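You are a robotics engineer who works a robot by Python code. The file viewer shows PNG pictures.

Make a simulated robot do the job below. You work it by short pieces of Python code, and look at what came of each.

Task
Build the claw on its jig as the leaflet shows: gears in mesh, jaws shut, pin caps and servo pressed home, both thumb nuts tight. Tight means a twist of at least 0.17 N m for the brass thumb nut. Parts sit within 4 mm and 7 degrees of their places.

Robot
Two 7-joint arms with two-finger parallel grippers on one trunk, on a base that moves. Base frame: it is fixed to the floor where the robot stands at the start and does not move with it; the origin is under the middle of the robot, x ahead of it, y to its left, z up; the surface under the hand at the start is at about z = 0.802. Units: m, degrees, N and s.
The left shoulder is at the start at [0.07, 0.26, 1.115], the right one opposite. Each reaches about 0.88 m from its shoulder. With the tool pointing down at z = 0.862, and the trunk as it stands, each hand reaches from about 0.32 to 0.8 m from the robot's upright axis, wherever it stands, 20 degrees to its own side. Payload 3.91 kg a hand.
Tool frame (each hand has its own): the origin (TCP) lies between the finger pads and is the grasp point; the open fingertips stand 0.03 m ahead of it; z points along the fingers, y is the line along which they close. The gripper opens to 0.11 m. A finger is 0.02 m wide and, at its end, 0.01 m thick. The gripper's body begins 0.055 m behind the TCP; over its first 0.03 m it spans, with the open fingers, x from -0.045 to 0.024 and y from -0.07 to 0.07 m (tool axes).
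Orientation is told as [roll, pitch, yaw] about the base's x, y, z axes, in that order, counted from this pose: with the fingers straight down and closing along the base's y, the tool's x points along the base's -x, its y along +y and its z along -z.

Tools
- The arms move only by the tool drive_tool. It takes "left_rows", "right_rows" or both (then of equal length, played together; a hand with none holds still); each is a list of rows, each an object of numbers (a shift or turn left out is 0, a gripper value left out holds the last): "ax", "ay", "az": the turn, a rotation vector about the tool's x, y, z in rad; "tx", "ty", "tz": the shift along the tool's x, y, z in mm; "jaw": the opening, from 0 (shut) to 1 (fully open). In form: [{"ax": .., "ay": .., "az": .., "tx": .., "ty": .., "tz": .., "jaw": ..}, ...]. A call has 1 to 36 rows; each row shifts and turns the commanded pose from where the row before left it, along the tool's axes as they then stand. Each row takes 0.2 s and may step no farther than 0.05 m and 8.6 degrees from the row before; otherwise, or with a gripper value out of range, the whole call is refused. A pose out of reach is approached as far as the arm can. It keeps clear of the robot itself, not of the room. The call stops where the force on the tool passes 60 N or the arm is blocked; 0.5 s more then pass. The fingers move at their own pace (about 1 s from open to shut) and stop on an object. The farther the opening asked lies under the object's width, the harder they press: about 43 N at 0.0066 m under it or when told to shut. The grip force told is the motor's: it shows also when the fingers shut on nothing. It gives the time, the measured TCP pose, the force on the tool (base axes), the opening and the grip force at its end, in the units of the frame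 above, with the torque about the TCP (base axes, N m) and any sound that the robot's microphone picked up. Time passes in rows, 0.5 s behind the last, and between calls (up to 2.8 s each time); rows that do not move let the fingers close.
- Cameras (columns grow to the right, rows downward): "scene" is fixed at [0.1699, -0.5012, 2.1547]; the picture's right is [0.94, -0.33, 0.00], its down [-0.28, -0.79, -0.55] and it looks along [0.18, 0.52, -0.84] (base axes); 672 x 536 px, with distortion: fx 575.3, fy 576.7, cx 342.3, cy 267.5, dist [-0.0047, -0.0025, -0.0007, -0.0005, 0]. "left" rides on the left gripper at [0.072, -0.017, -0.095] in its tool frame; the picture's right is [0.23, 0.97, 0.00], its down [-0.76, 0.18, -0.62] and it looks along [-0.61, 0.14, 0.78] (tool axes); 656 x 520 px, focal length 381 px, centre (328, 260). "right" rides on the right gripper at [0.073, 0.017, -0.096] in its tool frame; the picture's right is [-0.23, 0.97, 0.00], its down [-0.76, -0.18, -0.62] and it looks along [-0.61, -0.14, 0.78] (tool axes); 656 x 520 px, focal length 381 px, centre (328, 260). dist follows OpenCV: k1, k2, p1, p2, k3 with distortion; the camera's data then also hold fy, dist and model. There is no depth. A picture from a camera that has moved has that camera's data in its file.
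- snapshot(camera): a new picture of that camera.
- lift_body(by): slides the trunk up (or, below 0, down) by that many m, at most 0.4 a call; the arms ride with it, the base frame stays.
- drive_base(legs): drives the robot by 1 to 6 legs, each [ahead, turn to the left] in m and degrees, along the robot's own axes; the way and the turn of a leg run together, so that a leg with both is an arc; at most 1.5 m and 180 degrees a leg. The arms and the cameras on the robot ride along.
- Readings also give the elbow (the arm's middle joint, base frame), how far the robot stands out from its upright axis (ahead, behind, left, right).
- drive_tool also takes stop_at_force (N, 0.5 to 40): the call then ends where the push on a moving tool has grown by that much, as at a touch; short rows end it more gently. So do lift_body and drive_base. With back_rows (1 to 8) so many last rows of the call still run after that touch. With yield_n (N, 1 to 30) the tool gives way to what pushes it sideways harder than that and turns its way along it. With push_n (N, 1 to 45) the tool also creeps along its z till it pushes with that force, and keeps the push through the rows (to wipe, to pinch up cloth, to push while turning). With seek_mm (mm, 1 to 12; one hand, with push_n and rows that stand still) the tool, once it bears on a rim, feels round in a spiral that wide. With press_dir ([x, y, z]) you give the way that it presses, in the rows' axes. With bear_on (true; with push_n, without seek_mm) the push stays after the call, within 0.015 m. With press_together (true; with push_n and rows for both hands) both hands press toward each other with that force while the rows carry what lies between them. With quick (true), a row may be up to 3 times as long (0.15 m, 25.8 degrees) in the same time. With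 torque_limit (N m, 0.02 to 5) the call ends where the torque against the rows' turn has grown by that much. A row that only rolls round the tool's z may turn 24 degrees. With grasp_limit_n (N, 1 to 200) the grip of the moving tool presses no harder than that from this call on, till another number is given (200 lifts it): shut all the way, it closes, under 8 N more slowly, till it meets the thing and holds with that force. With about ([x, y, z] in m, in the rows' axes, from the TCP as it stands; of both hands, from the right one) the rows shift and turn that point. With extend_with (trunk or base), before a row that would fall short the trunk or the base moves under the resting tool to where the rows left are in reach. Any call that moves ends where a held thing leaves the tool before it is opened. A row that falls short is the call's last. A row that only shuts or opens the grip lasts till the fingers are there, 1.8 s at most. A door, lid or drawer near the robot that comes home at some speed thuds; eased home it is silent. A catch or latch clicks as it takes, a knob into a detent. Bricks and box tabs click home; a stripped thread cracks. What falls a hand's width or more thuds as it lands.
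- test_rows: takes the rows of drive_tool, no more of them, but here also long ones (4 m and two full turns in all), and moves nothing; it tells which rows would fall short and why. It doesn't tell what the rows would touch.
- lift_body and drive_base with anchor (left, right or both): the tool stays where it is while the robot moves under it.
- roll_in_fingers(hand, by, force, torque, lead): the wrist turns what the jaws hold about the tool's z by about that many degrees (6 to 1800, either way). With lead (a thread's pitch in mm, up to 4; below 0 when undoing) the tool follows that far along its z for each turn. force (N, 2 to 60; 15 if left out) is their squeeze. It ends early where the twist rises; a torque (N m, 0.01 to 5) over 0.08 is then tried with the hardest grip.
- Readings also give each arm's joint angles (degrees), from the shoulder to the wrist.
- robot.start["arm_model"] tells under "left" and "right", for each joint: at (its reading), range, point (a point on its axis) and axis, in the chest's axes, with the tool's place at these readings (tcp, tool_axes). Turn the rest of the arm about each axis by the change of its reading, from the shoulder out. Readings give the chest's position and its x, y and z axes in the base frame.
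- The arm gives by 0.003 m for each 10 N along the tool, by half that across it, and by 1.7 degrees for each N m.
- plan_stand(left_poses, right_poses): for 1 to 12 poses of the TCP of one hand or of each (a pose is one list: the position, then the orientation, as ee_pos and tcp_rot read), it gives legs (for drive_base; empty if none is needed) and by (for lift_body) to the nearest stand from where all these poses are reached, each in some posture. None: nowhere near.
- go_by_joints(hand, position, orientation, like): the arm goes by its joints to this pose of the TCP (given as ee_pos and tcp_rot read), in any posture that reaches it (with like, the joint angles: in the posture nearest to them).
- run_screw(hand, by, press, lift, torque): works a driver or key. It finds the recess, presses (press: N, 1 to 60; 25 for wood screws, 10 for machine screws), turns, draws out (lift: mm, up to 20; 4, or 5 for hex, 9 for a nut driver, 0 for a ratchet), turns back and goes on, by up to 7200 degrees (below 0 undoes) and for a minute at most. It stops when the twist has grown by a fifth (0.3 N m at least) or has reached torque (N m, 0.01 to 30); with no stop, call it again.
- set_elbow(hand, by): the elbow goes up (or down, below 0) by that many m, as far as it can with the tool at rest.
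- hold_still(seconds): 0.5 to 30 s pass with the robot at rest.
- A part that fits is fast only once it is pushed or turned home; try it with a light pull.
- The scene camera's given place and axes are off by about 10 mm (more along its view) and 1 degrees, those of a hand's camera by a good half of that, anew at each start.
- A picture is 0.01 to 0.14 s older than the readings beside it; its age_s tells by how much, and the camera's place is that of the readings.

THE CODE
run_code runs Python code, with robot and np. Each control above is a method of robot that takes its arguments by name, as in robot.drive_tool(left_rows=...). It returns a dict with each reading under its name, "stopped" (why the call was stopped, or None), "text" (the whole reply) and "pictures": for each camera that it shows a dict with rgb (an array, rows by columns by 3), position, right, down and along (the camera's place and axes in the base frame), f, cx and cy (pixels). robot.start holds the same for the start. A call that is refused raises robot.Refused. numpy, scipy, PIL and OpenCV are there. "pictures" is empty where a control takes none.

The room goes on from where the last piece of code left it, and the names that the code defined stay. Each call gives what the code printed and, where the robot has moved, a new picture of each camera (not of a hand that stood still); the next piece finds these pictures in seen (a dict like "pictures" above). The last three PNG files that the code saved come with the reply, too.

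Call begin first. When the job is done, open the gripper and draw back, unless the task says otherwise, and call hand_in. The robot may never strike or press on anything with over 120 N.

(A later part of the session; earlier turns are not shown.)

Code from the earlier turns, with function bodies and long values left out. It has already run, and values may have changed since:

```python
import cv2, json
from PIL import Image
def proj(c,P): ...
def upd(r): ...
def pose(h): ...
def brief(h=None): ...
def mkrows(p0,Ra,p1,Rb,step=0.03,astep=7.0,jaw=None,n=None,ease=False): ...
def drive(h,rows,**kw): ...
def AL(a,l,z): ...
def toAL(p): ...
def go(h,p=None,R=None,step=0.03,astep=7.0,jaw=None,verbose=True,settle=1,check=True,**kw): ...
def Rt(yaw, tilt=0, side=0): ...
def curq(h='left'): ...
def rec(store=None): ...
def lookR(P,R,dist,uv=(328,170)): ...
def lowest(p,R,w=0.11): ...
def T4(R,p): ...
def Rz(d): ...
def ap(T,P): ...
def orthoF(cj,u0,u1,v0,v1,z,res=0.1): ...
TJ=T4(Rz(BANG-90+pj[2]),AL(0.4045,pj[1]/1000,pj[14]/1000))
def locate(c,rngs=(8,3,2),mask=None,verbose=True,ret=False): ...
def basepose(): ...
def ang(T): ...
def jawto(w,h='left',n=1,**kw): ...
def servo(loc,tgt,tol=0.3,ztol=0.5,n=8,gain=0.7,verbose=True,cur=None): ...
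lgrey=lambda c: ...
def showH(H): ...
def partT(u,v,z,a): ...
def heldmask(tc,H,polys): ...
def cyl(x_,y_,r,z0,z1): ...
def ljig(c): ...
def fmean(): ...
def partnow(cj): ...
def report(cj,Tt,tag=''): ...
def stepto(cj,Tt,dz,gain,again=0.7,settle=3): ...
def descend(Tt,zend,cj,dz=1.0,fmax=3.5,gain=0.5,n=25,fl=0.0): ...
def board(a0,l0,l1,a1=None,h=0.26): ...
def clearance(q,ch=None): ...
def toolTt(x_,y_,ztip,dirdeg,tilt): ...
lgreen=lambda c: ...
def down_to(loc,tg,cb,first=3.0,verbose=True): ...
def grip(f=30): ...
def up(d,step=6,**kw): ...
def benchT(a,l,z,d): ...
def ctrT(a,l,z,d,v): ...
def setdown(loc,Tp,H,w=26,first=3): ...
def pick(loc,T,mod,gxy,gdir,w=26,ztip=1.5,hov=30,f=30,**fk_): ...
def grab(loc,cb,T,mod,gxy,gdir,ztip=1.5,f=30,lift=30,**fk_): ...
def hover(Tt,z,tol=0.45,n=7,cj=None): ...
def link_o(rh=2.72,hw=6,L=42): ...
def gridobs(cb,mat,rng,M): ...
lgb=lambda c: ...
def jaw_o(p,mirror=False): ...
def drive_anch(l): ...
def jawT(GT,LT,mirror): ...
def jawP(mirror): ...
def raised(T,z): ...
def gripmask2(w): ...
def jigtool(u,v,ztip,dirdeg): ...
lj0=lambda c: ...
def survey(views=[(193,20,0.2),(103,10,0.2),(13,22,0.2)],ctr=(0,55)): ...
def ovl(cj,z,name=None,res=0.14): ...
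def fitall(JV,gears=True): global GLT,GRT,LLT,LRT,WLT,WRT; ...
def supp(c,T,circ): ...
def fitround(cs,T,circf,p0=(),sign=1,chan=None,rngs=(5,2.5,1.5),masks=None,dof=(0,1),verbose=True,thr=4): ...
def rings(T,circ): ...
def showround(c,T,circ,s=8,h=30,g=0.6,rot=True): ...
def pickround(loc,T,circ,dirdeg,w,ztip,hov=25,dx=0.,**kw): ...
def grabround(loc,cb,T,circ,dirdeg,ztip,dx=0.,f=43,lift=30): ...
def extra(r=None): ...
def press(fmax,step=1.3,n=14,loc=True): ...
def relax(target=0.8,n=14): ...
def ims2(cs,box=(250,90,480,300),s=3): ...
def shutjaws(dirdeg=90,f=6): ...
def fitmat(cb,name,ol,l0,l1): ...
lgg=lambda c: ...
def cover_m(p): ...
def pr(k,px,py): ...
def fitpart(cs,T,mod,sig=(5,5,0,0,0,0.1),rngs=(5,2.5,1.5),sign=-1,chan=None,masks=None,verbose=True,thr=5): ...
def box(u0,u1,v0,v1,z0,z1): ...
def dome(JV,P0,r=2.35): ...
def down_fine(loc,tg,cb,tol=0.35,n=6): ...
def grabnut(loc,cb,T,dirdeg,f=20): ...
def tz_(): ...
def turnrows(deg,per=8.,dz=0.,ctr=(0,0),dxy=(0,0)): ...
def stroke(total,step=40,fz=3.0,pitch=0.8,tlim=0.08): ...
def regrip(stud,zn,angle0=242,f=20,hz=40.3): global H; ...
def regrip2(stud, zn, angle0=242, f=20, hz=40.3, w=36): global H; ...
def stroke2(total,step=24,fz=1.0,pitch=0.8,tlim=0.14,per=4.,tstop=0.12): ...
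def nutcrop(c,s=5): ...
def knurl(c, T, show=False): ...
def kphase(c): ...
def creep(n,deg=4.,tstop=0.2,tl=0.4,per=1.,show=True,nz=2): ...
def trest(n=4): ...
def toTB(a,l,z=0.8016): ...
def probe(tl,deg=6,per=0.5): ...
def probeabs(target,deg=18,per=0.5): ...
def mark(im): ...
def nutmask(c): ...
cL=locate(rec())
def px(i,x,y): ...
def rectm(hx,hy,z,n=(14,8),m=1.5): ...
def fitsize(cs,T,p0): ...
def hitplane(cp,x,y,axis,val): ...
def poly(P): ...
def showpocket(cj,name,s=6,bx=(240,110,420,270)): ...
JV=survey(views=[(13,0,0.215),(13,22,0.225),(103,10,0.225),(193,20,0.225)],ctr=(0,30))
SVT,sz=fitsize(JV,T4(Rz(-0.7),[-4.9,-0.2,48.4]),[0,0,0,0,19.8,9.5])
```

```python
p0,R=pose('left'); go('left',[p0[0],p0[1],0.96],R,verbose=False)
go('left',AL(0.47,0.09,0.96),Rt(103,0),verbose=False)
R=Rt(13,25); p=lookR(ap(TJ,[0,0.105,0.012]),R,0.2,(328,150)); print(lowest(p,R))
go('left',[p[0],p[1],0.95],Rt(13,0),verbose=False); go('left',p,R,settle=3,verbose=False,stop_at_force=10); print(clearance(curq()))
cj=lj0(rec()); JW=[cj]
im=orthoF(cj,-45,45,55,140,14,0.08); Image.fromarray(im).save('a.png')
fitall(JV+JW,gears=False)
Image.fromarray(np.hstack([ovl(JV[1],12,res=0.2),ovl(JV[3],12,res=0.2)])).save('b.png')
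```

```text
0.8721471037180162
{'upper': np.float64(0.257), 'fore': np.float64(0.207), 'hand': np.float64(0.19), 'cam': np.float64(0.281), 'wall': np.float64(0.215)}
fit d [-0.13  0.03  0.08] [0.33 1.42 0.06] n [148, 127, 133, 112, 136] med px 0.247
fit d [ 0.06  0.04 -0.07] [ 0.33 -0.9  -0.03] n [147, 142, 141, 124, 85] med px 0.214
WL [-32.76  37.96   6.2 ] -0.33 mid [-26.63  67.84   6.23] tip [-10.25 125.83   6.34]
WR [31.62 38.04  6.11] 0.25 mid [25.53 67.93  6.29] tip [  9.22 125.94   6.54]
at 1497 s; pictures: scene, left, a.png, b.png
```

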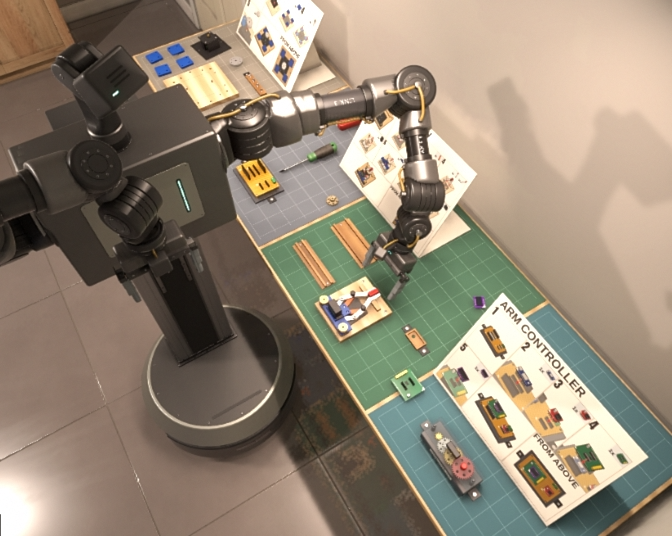

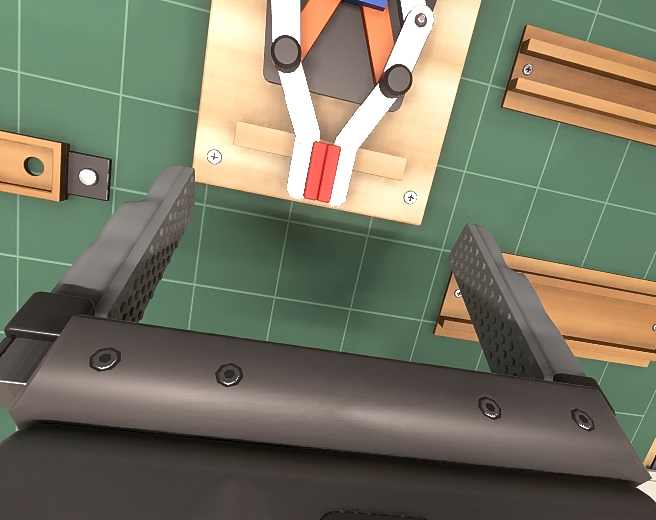

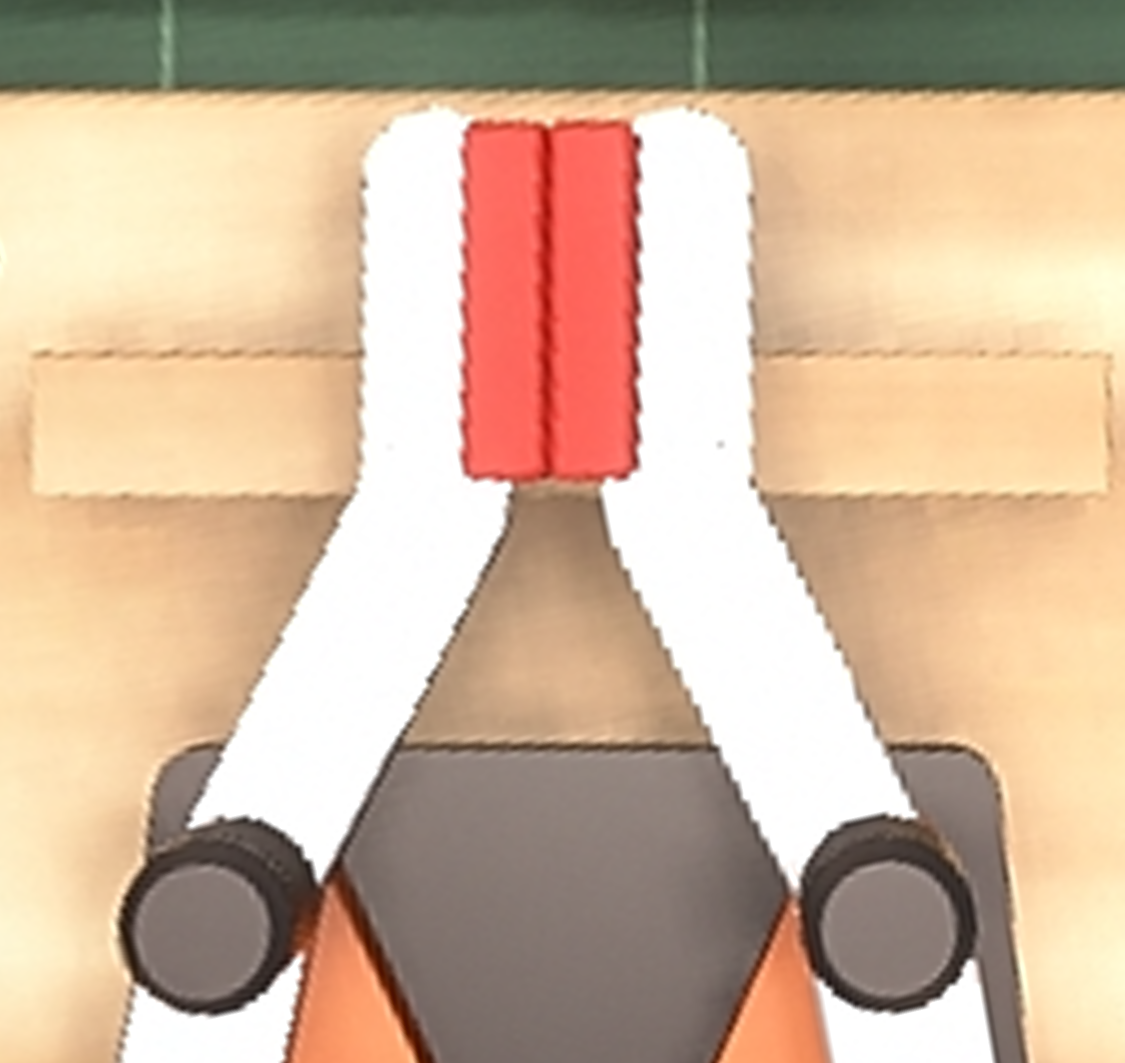

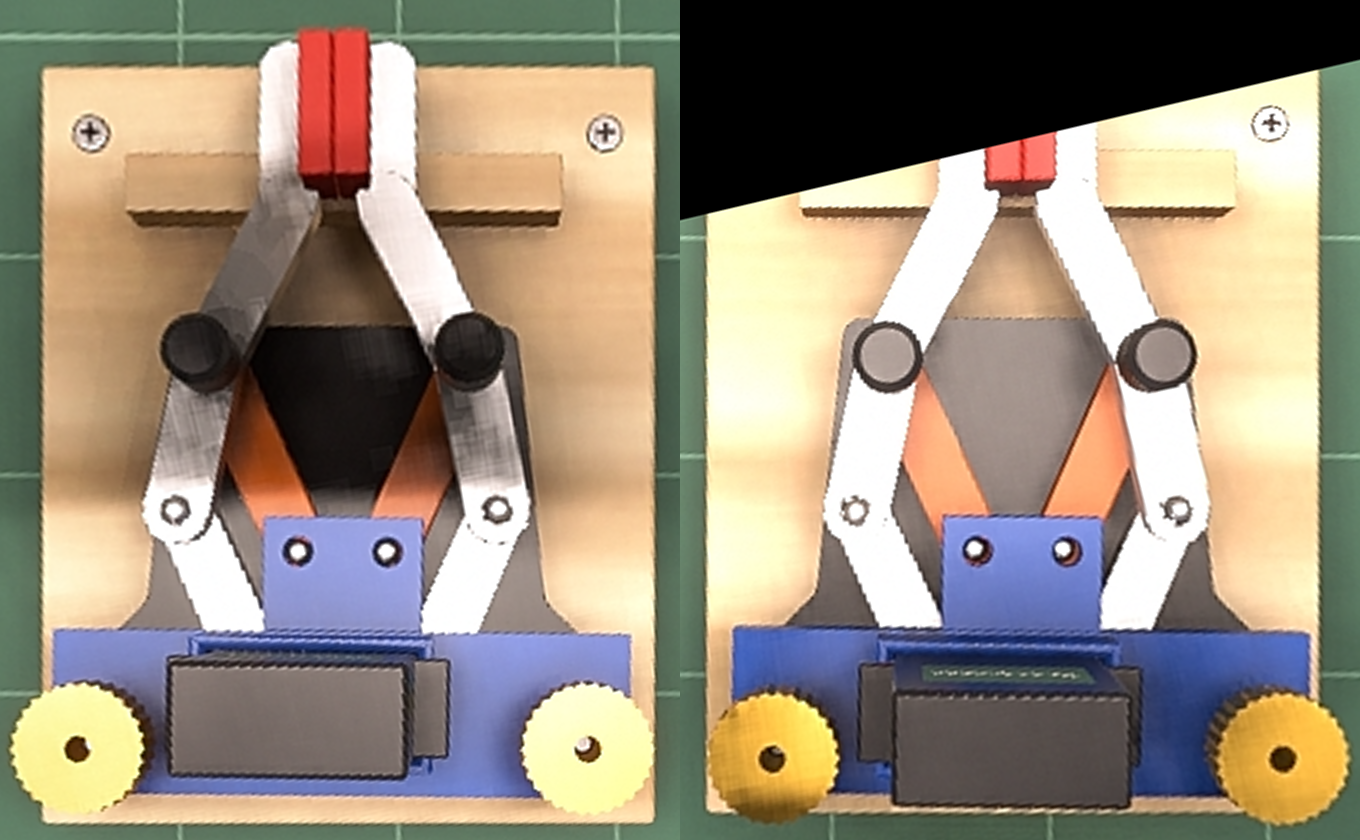

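```python
p0,R=pose('left'); go('left',[p0[0],p0[1],0.97],R,verbose=False)
R=Rt(13,-28); p=lookR(ap(TJ,[0,-0.012,0.008]),R,0.22,(328,262))
go('left',AL(0.42,0.08,0.97),Rt(13,0),verbose=False)
pm=p.copy(); pm[2]=0.96
go('left',pm,R,verbose=False); go('left',p,R,settle=3,stop_at_force=10,verbose=False)
cL2=locate(rec())
def front(c):
    U,Z=np.meshgrid(np.arange(-68,68,0.1),np.arange(58,-12,-0.1)); uv=proj(c,np.stack([U,np.full_like(U,-14.),Z],-1)).astype(np.float32)
    im=cv2.remap(np.asarray(c['rgb']).astype(np.uint8),uv[...,0],uv[...,1],cv2.INTER_CUBIC); return (255*(im/255.)**0.7).astype(np.uint8)
Image.fromarray(np.vstack([front(cL),front(cL2)])).save('a.png')
go('left',pm,R,verbose=False)
R=Rt(13,-22); go('left',AL(0.40,0.10,1.0),Rt(13,-10),verbose=False)
p=lookR(AL(0.76,0.345,0.93),R,0.40,(328,190)); print(toAL(p)); print(robot.test_rows(left_rows=mkrows(*pose('left'),p,R,n=30))['text'])
```

```text
loc corr [-0.36 -0.13 -0.2 ] [0.05 0.05 0.01] n 119 451 med 0.05
Traceback (most recent call last):
  File "code156", line 12, in <module>
    R=Rt(13,-22); go('left',AL(0.40,0.10,1.0),Rt(13,-10),verbose=False)
                  ~~^^^^^^^^^^^^^^^^^^^^^^^^^^^^^^^^^^^^^^^^^^^^^^^^^^^
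  File "code19", line 10, in go
    if 'every row' not in t: raise RuntimeError(t)
                             ^^^^^^^^^^^^^^^^^^^^^
RuntimeError: left hand would fall short: row 4 (row 4: joint 3, 4 at its end (1 is at the shoulder); short by 0.025 m and 5.0 degrees; the last pose is in reach with the trunk moved by 0.05 m; with extend_with the robot looks for a place from which the rows are in reach)
at 1508 s; pictures: scene, left, a.png
```

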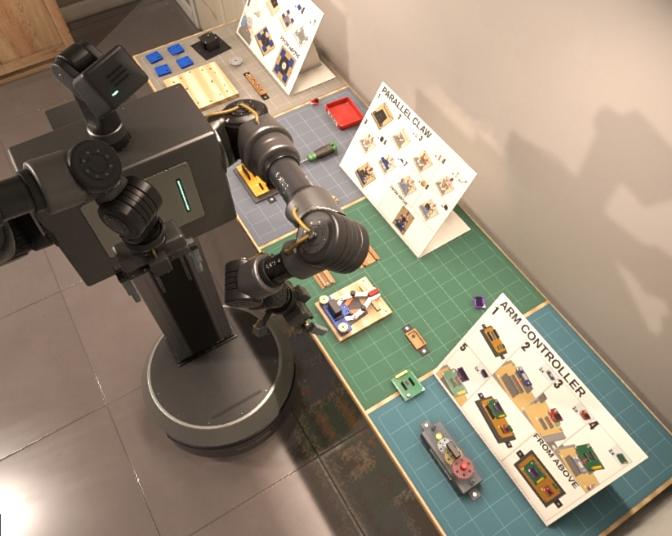

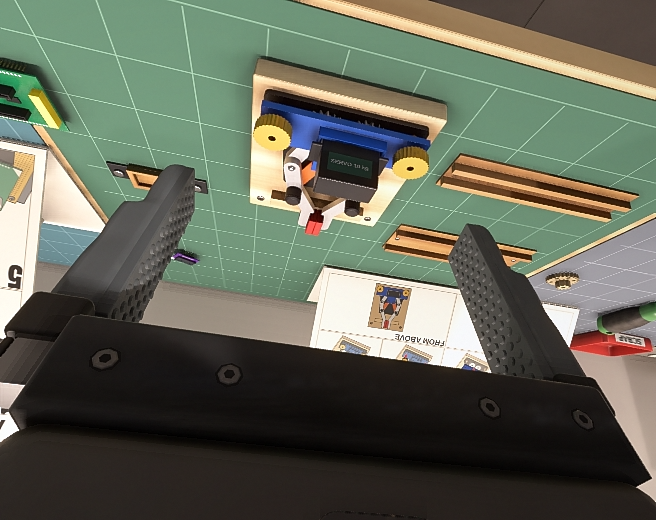

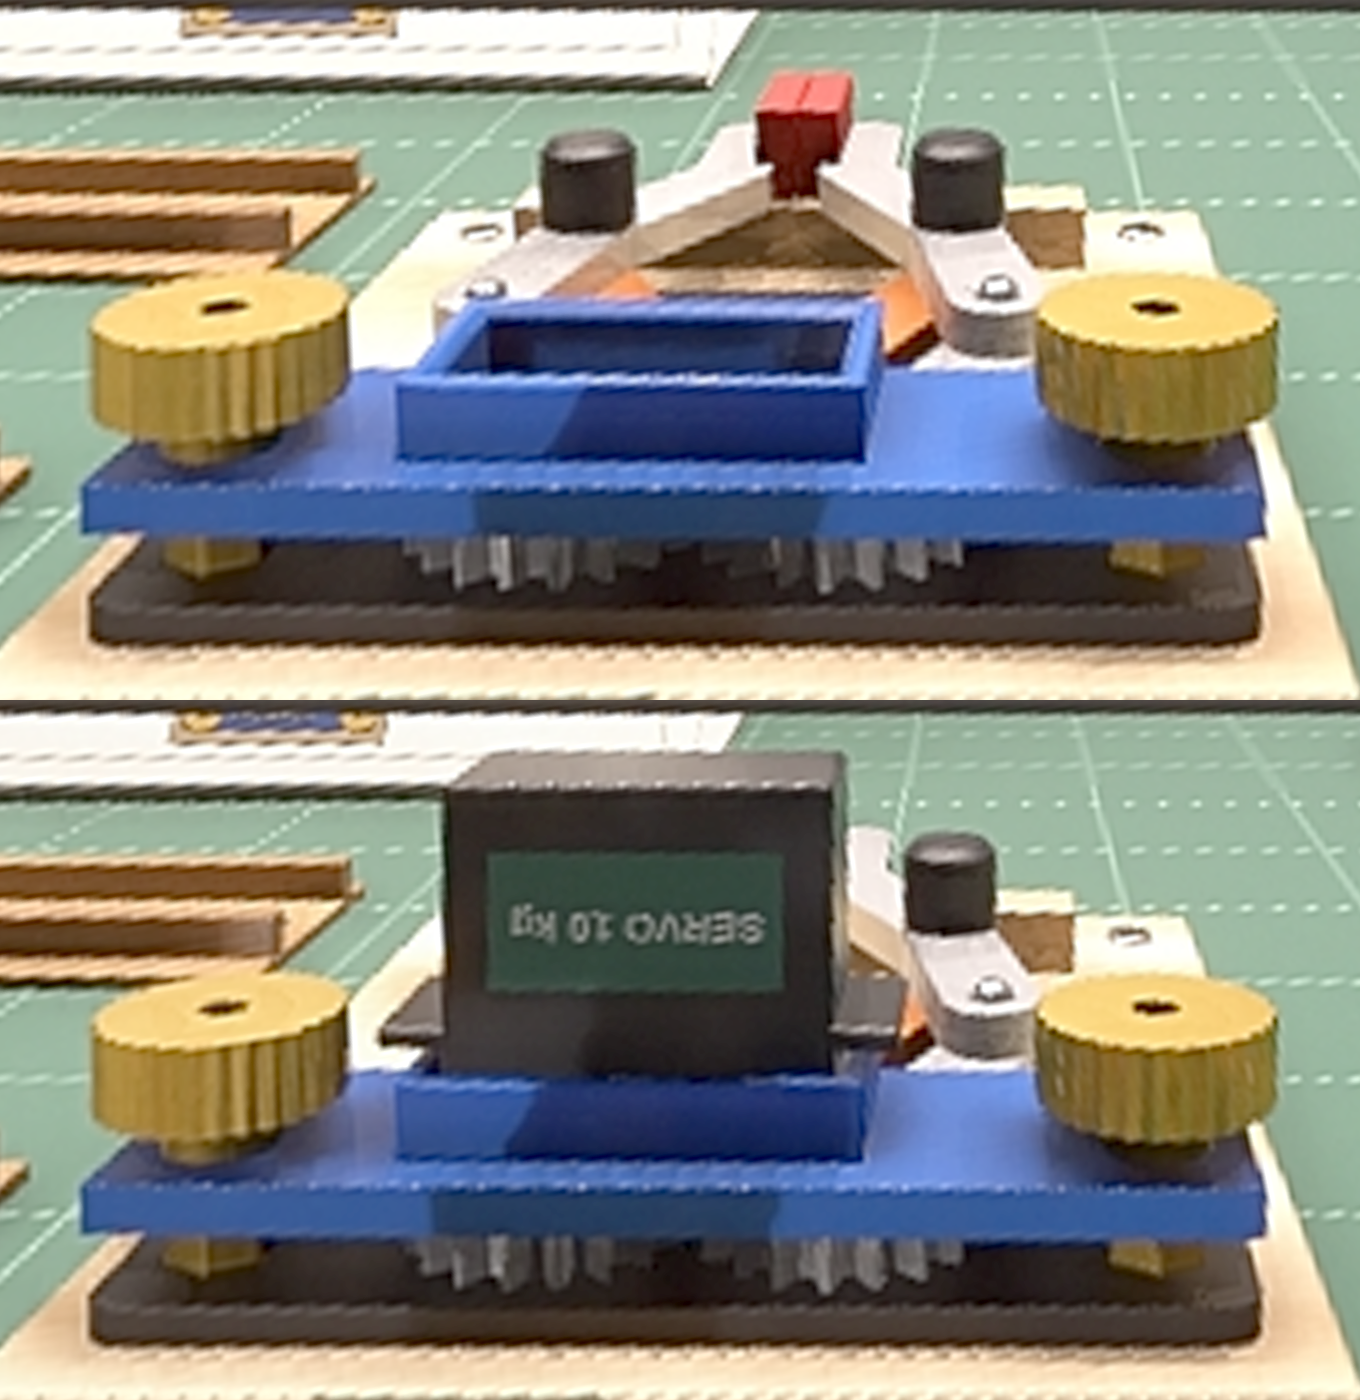

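```python
r=upd(robot.lift_body(by=0.08)); print(r['stopped']); 
r=upd(robot.drive_base(legs=[[-0.25,0]])); print(r['stopped'],np.round(basepose(),3)); brief('left')
r=drive('left',[dict(ay=0.0)]); 
p,R=pose('left')
try: go('left',p,Rt(13,-45),settle=3)
except RuntimeError as e: print(e)
c=rec(); im=np.asarray(c['rgb'])[::-1,::-1]; Image.fromarray(np.ascontiguousarray(im[150:470,150:520])).resize((1480,1280),Image.LANCZOS).save('a.png')
```

```text
None
None [ 0.088  0.675 -0.017]
left [0.2312 0.39   1.0422] [  0.2 -28.2  12.9] F [0.6, -0.4, 0.5] T [0.01, 0.04, -0.03] w 0.1097 g 0.1 J [101.3, 0.9, -132.3, 131.3, -73.5, -1.5, -56.3]
left [0.2291 0.391  1.0416] [ -0.4 -44.8  13.4] F [0.3, 0.2, 0.4] T [0.05, 0.0, 0.0] w 0.1097 g 0.0 J [99.6, -12.7, -138.5, 123.0, -77.1, 10.3, -53.8]
at 1514 s; pictures: scene, right, left, a.png
```

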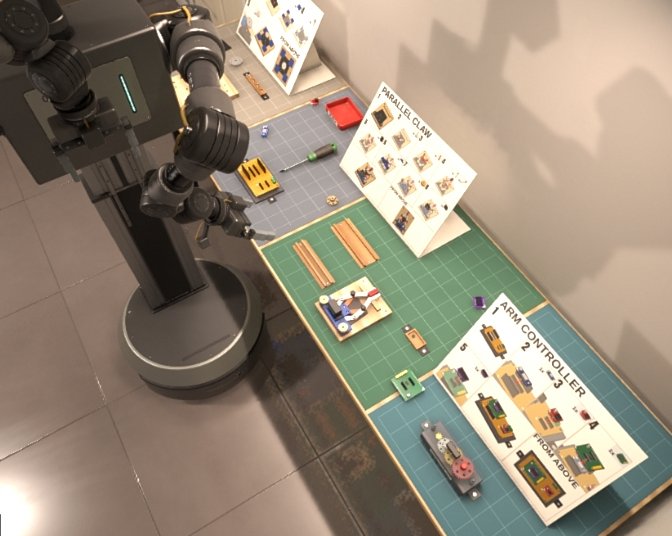

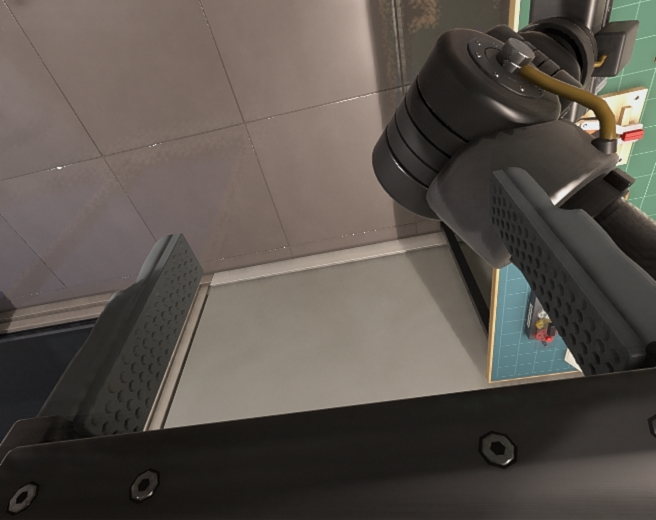

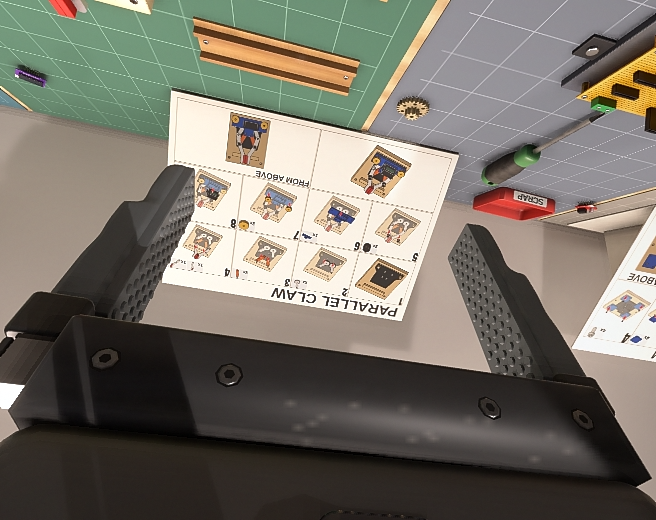

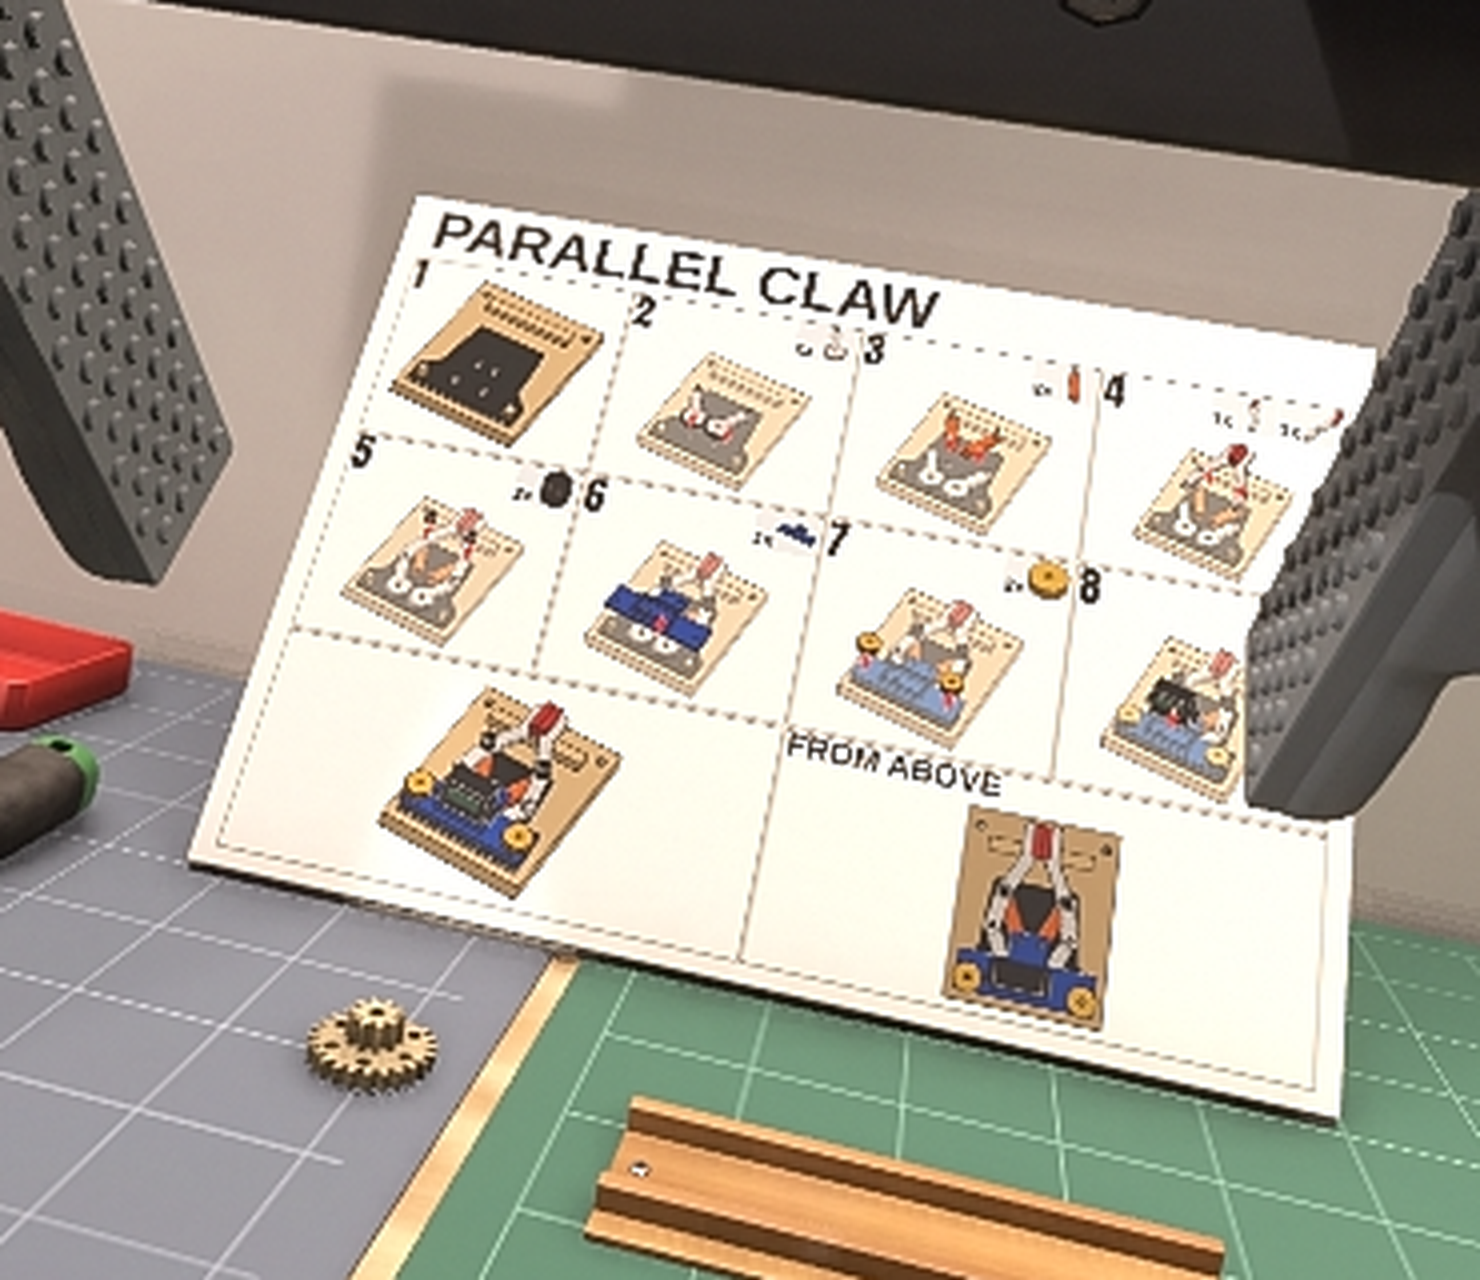

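```python
a=np.asarray(robot.start['pictures']['scene']['rgb']); b=np.asarray(robot.snapshot(camera='scene')['pictures']['scene']['rgb'])
Image.fromarray(np.hstack([a[:,130:],b[:,130:]])).resize((1626,804),Image.LANCZOS).save('a.png')
```

```text
at 1514 s; pictures: a.png
```

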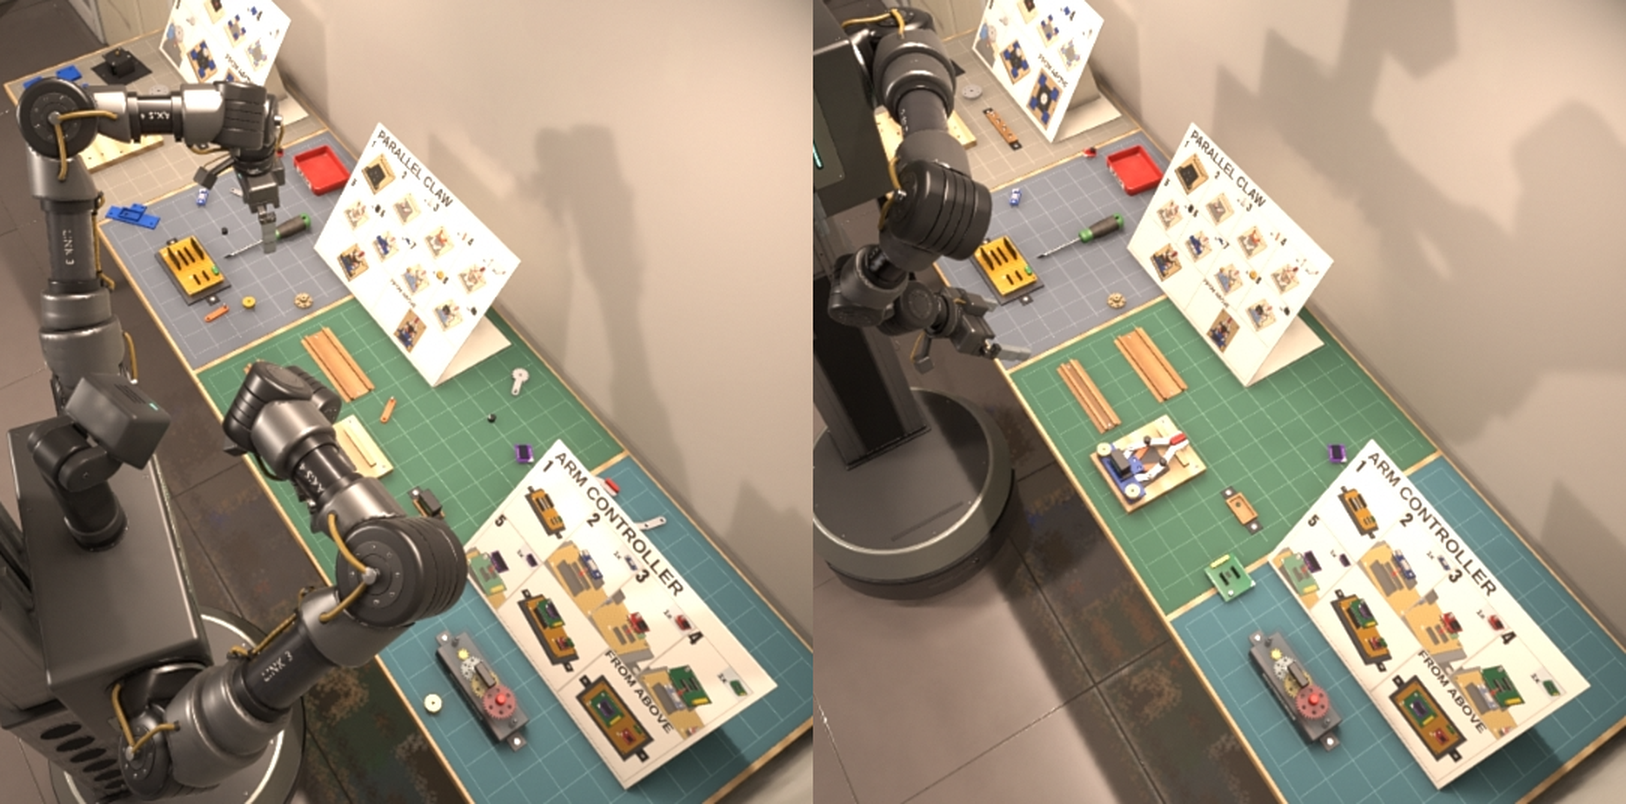

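Request:
hand_in()

```text
Handed in.
```

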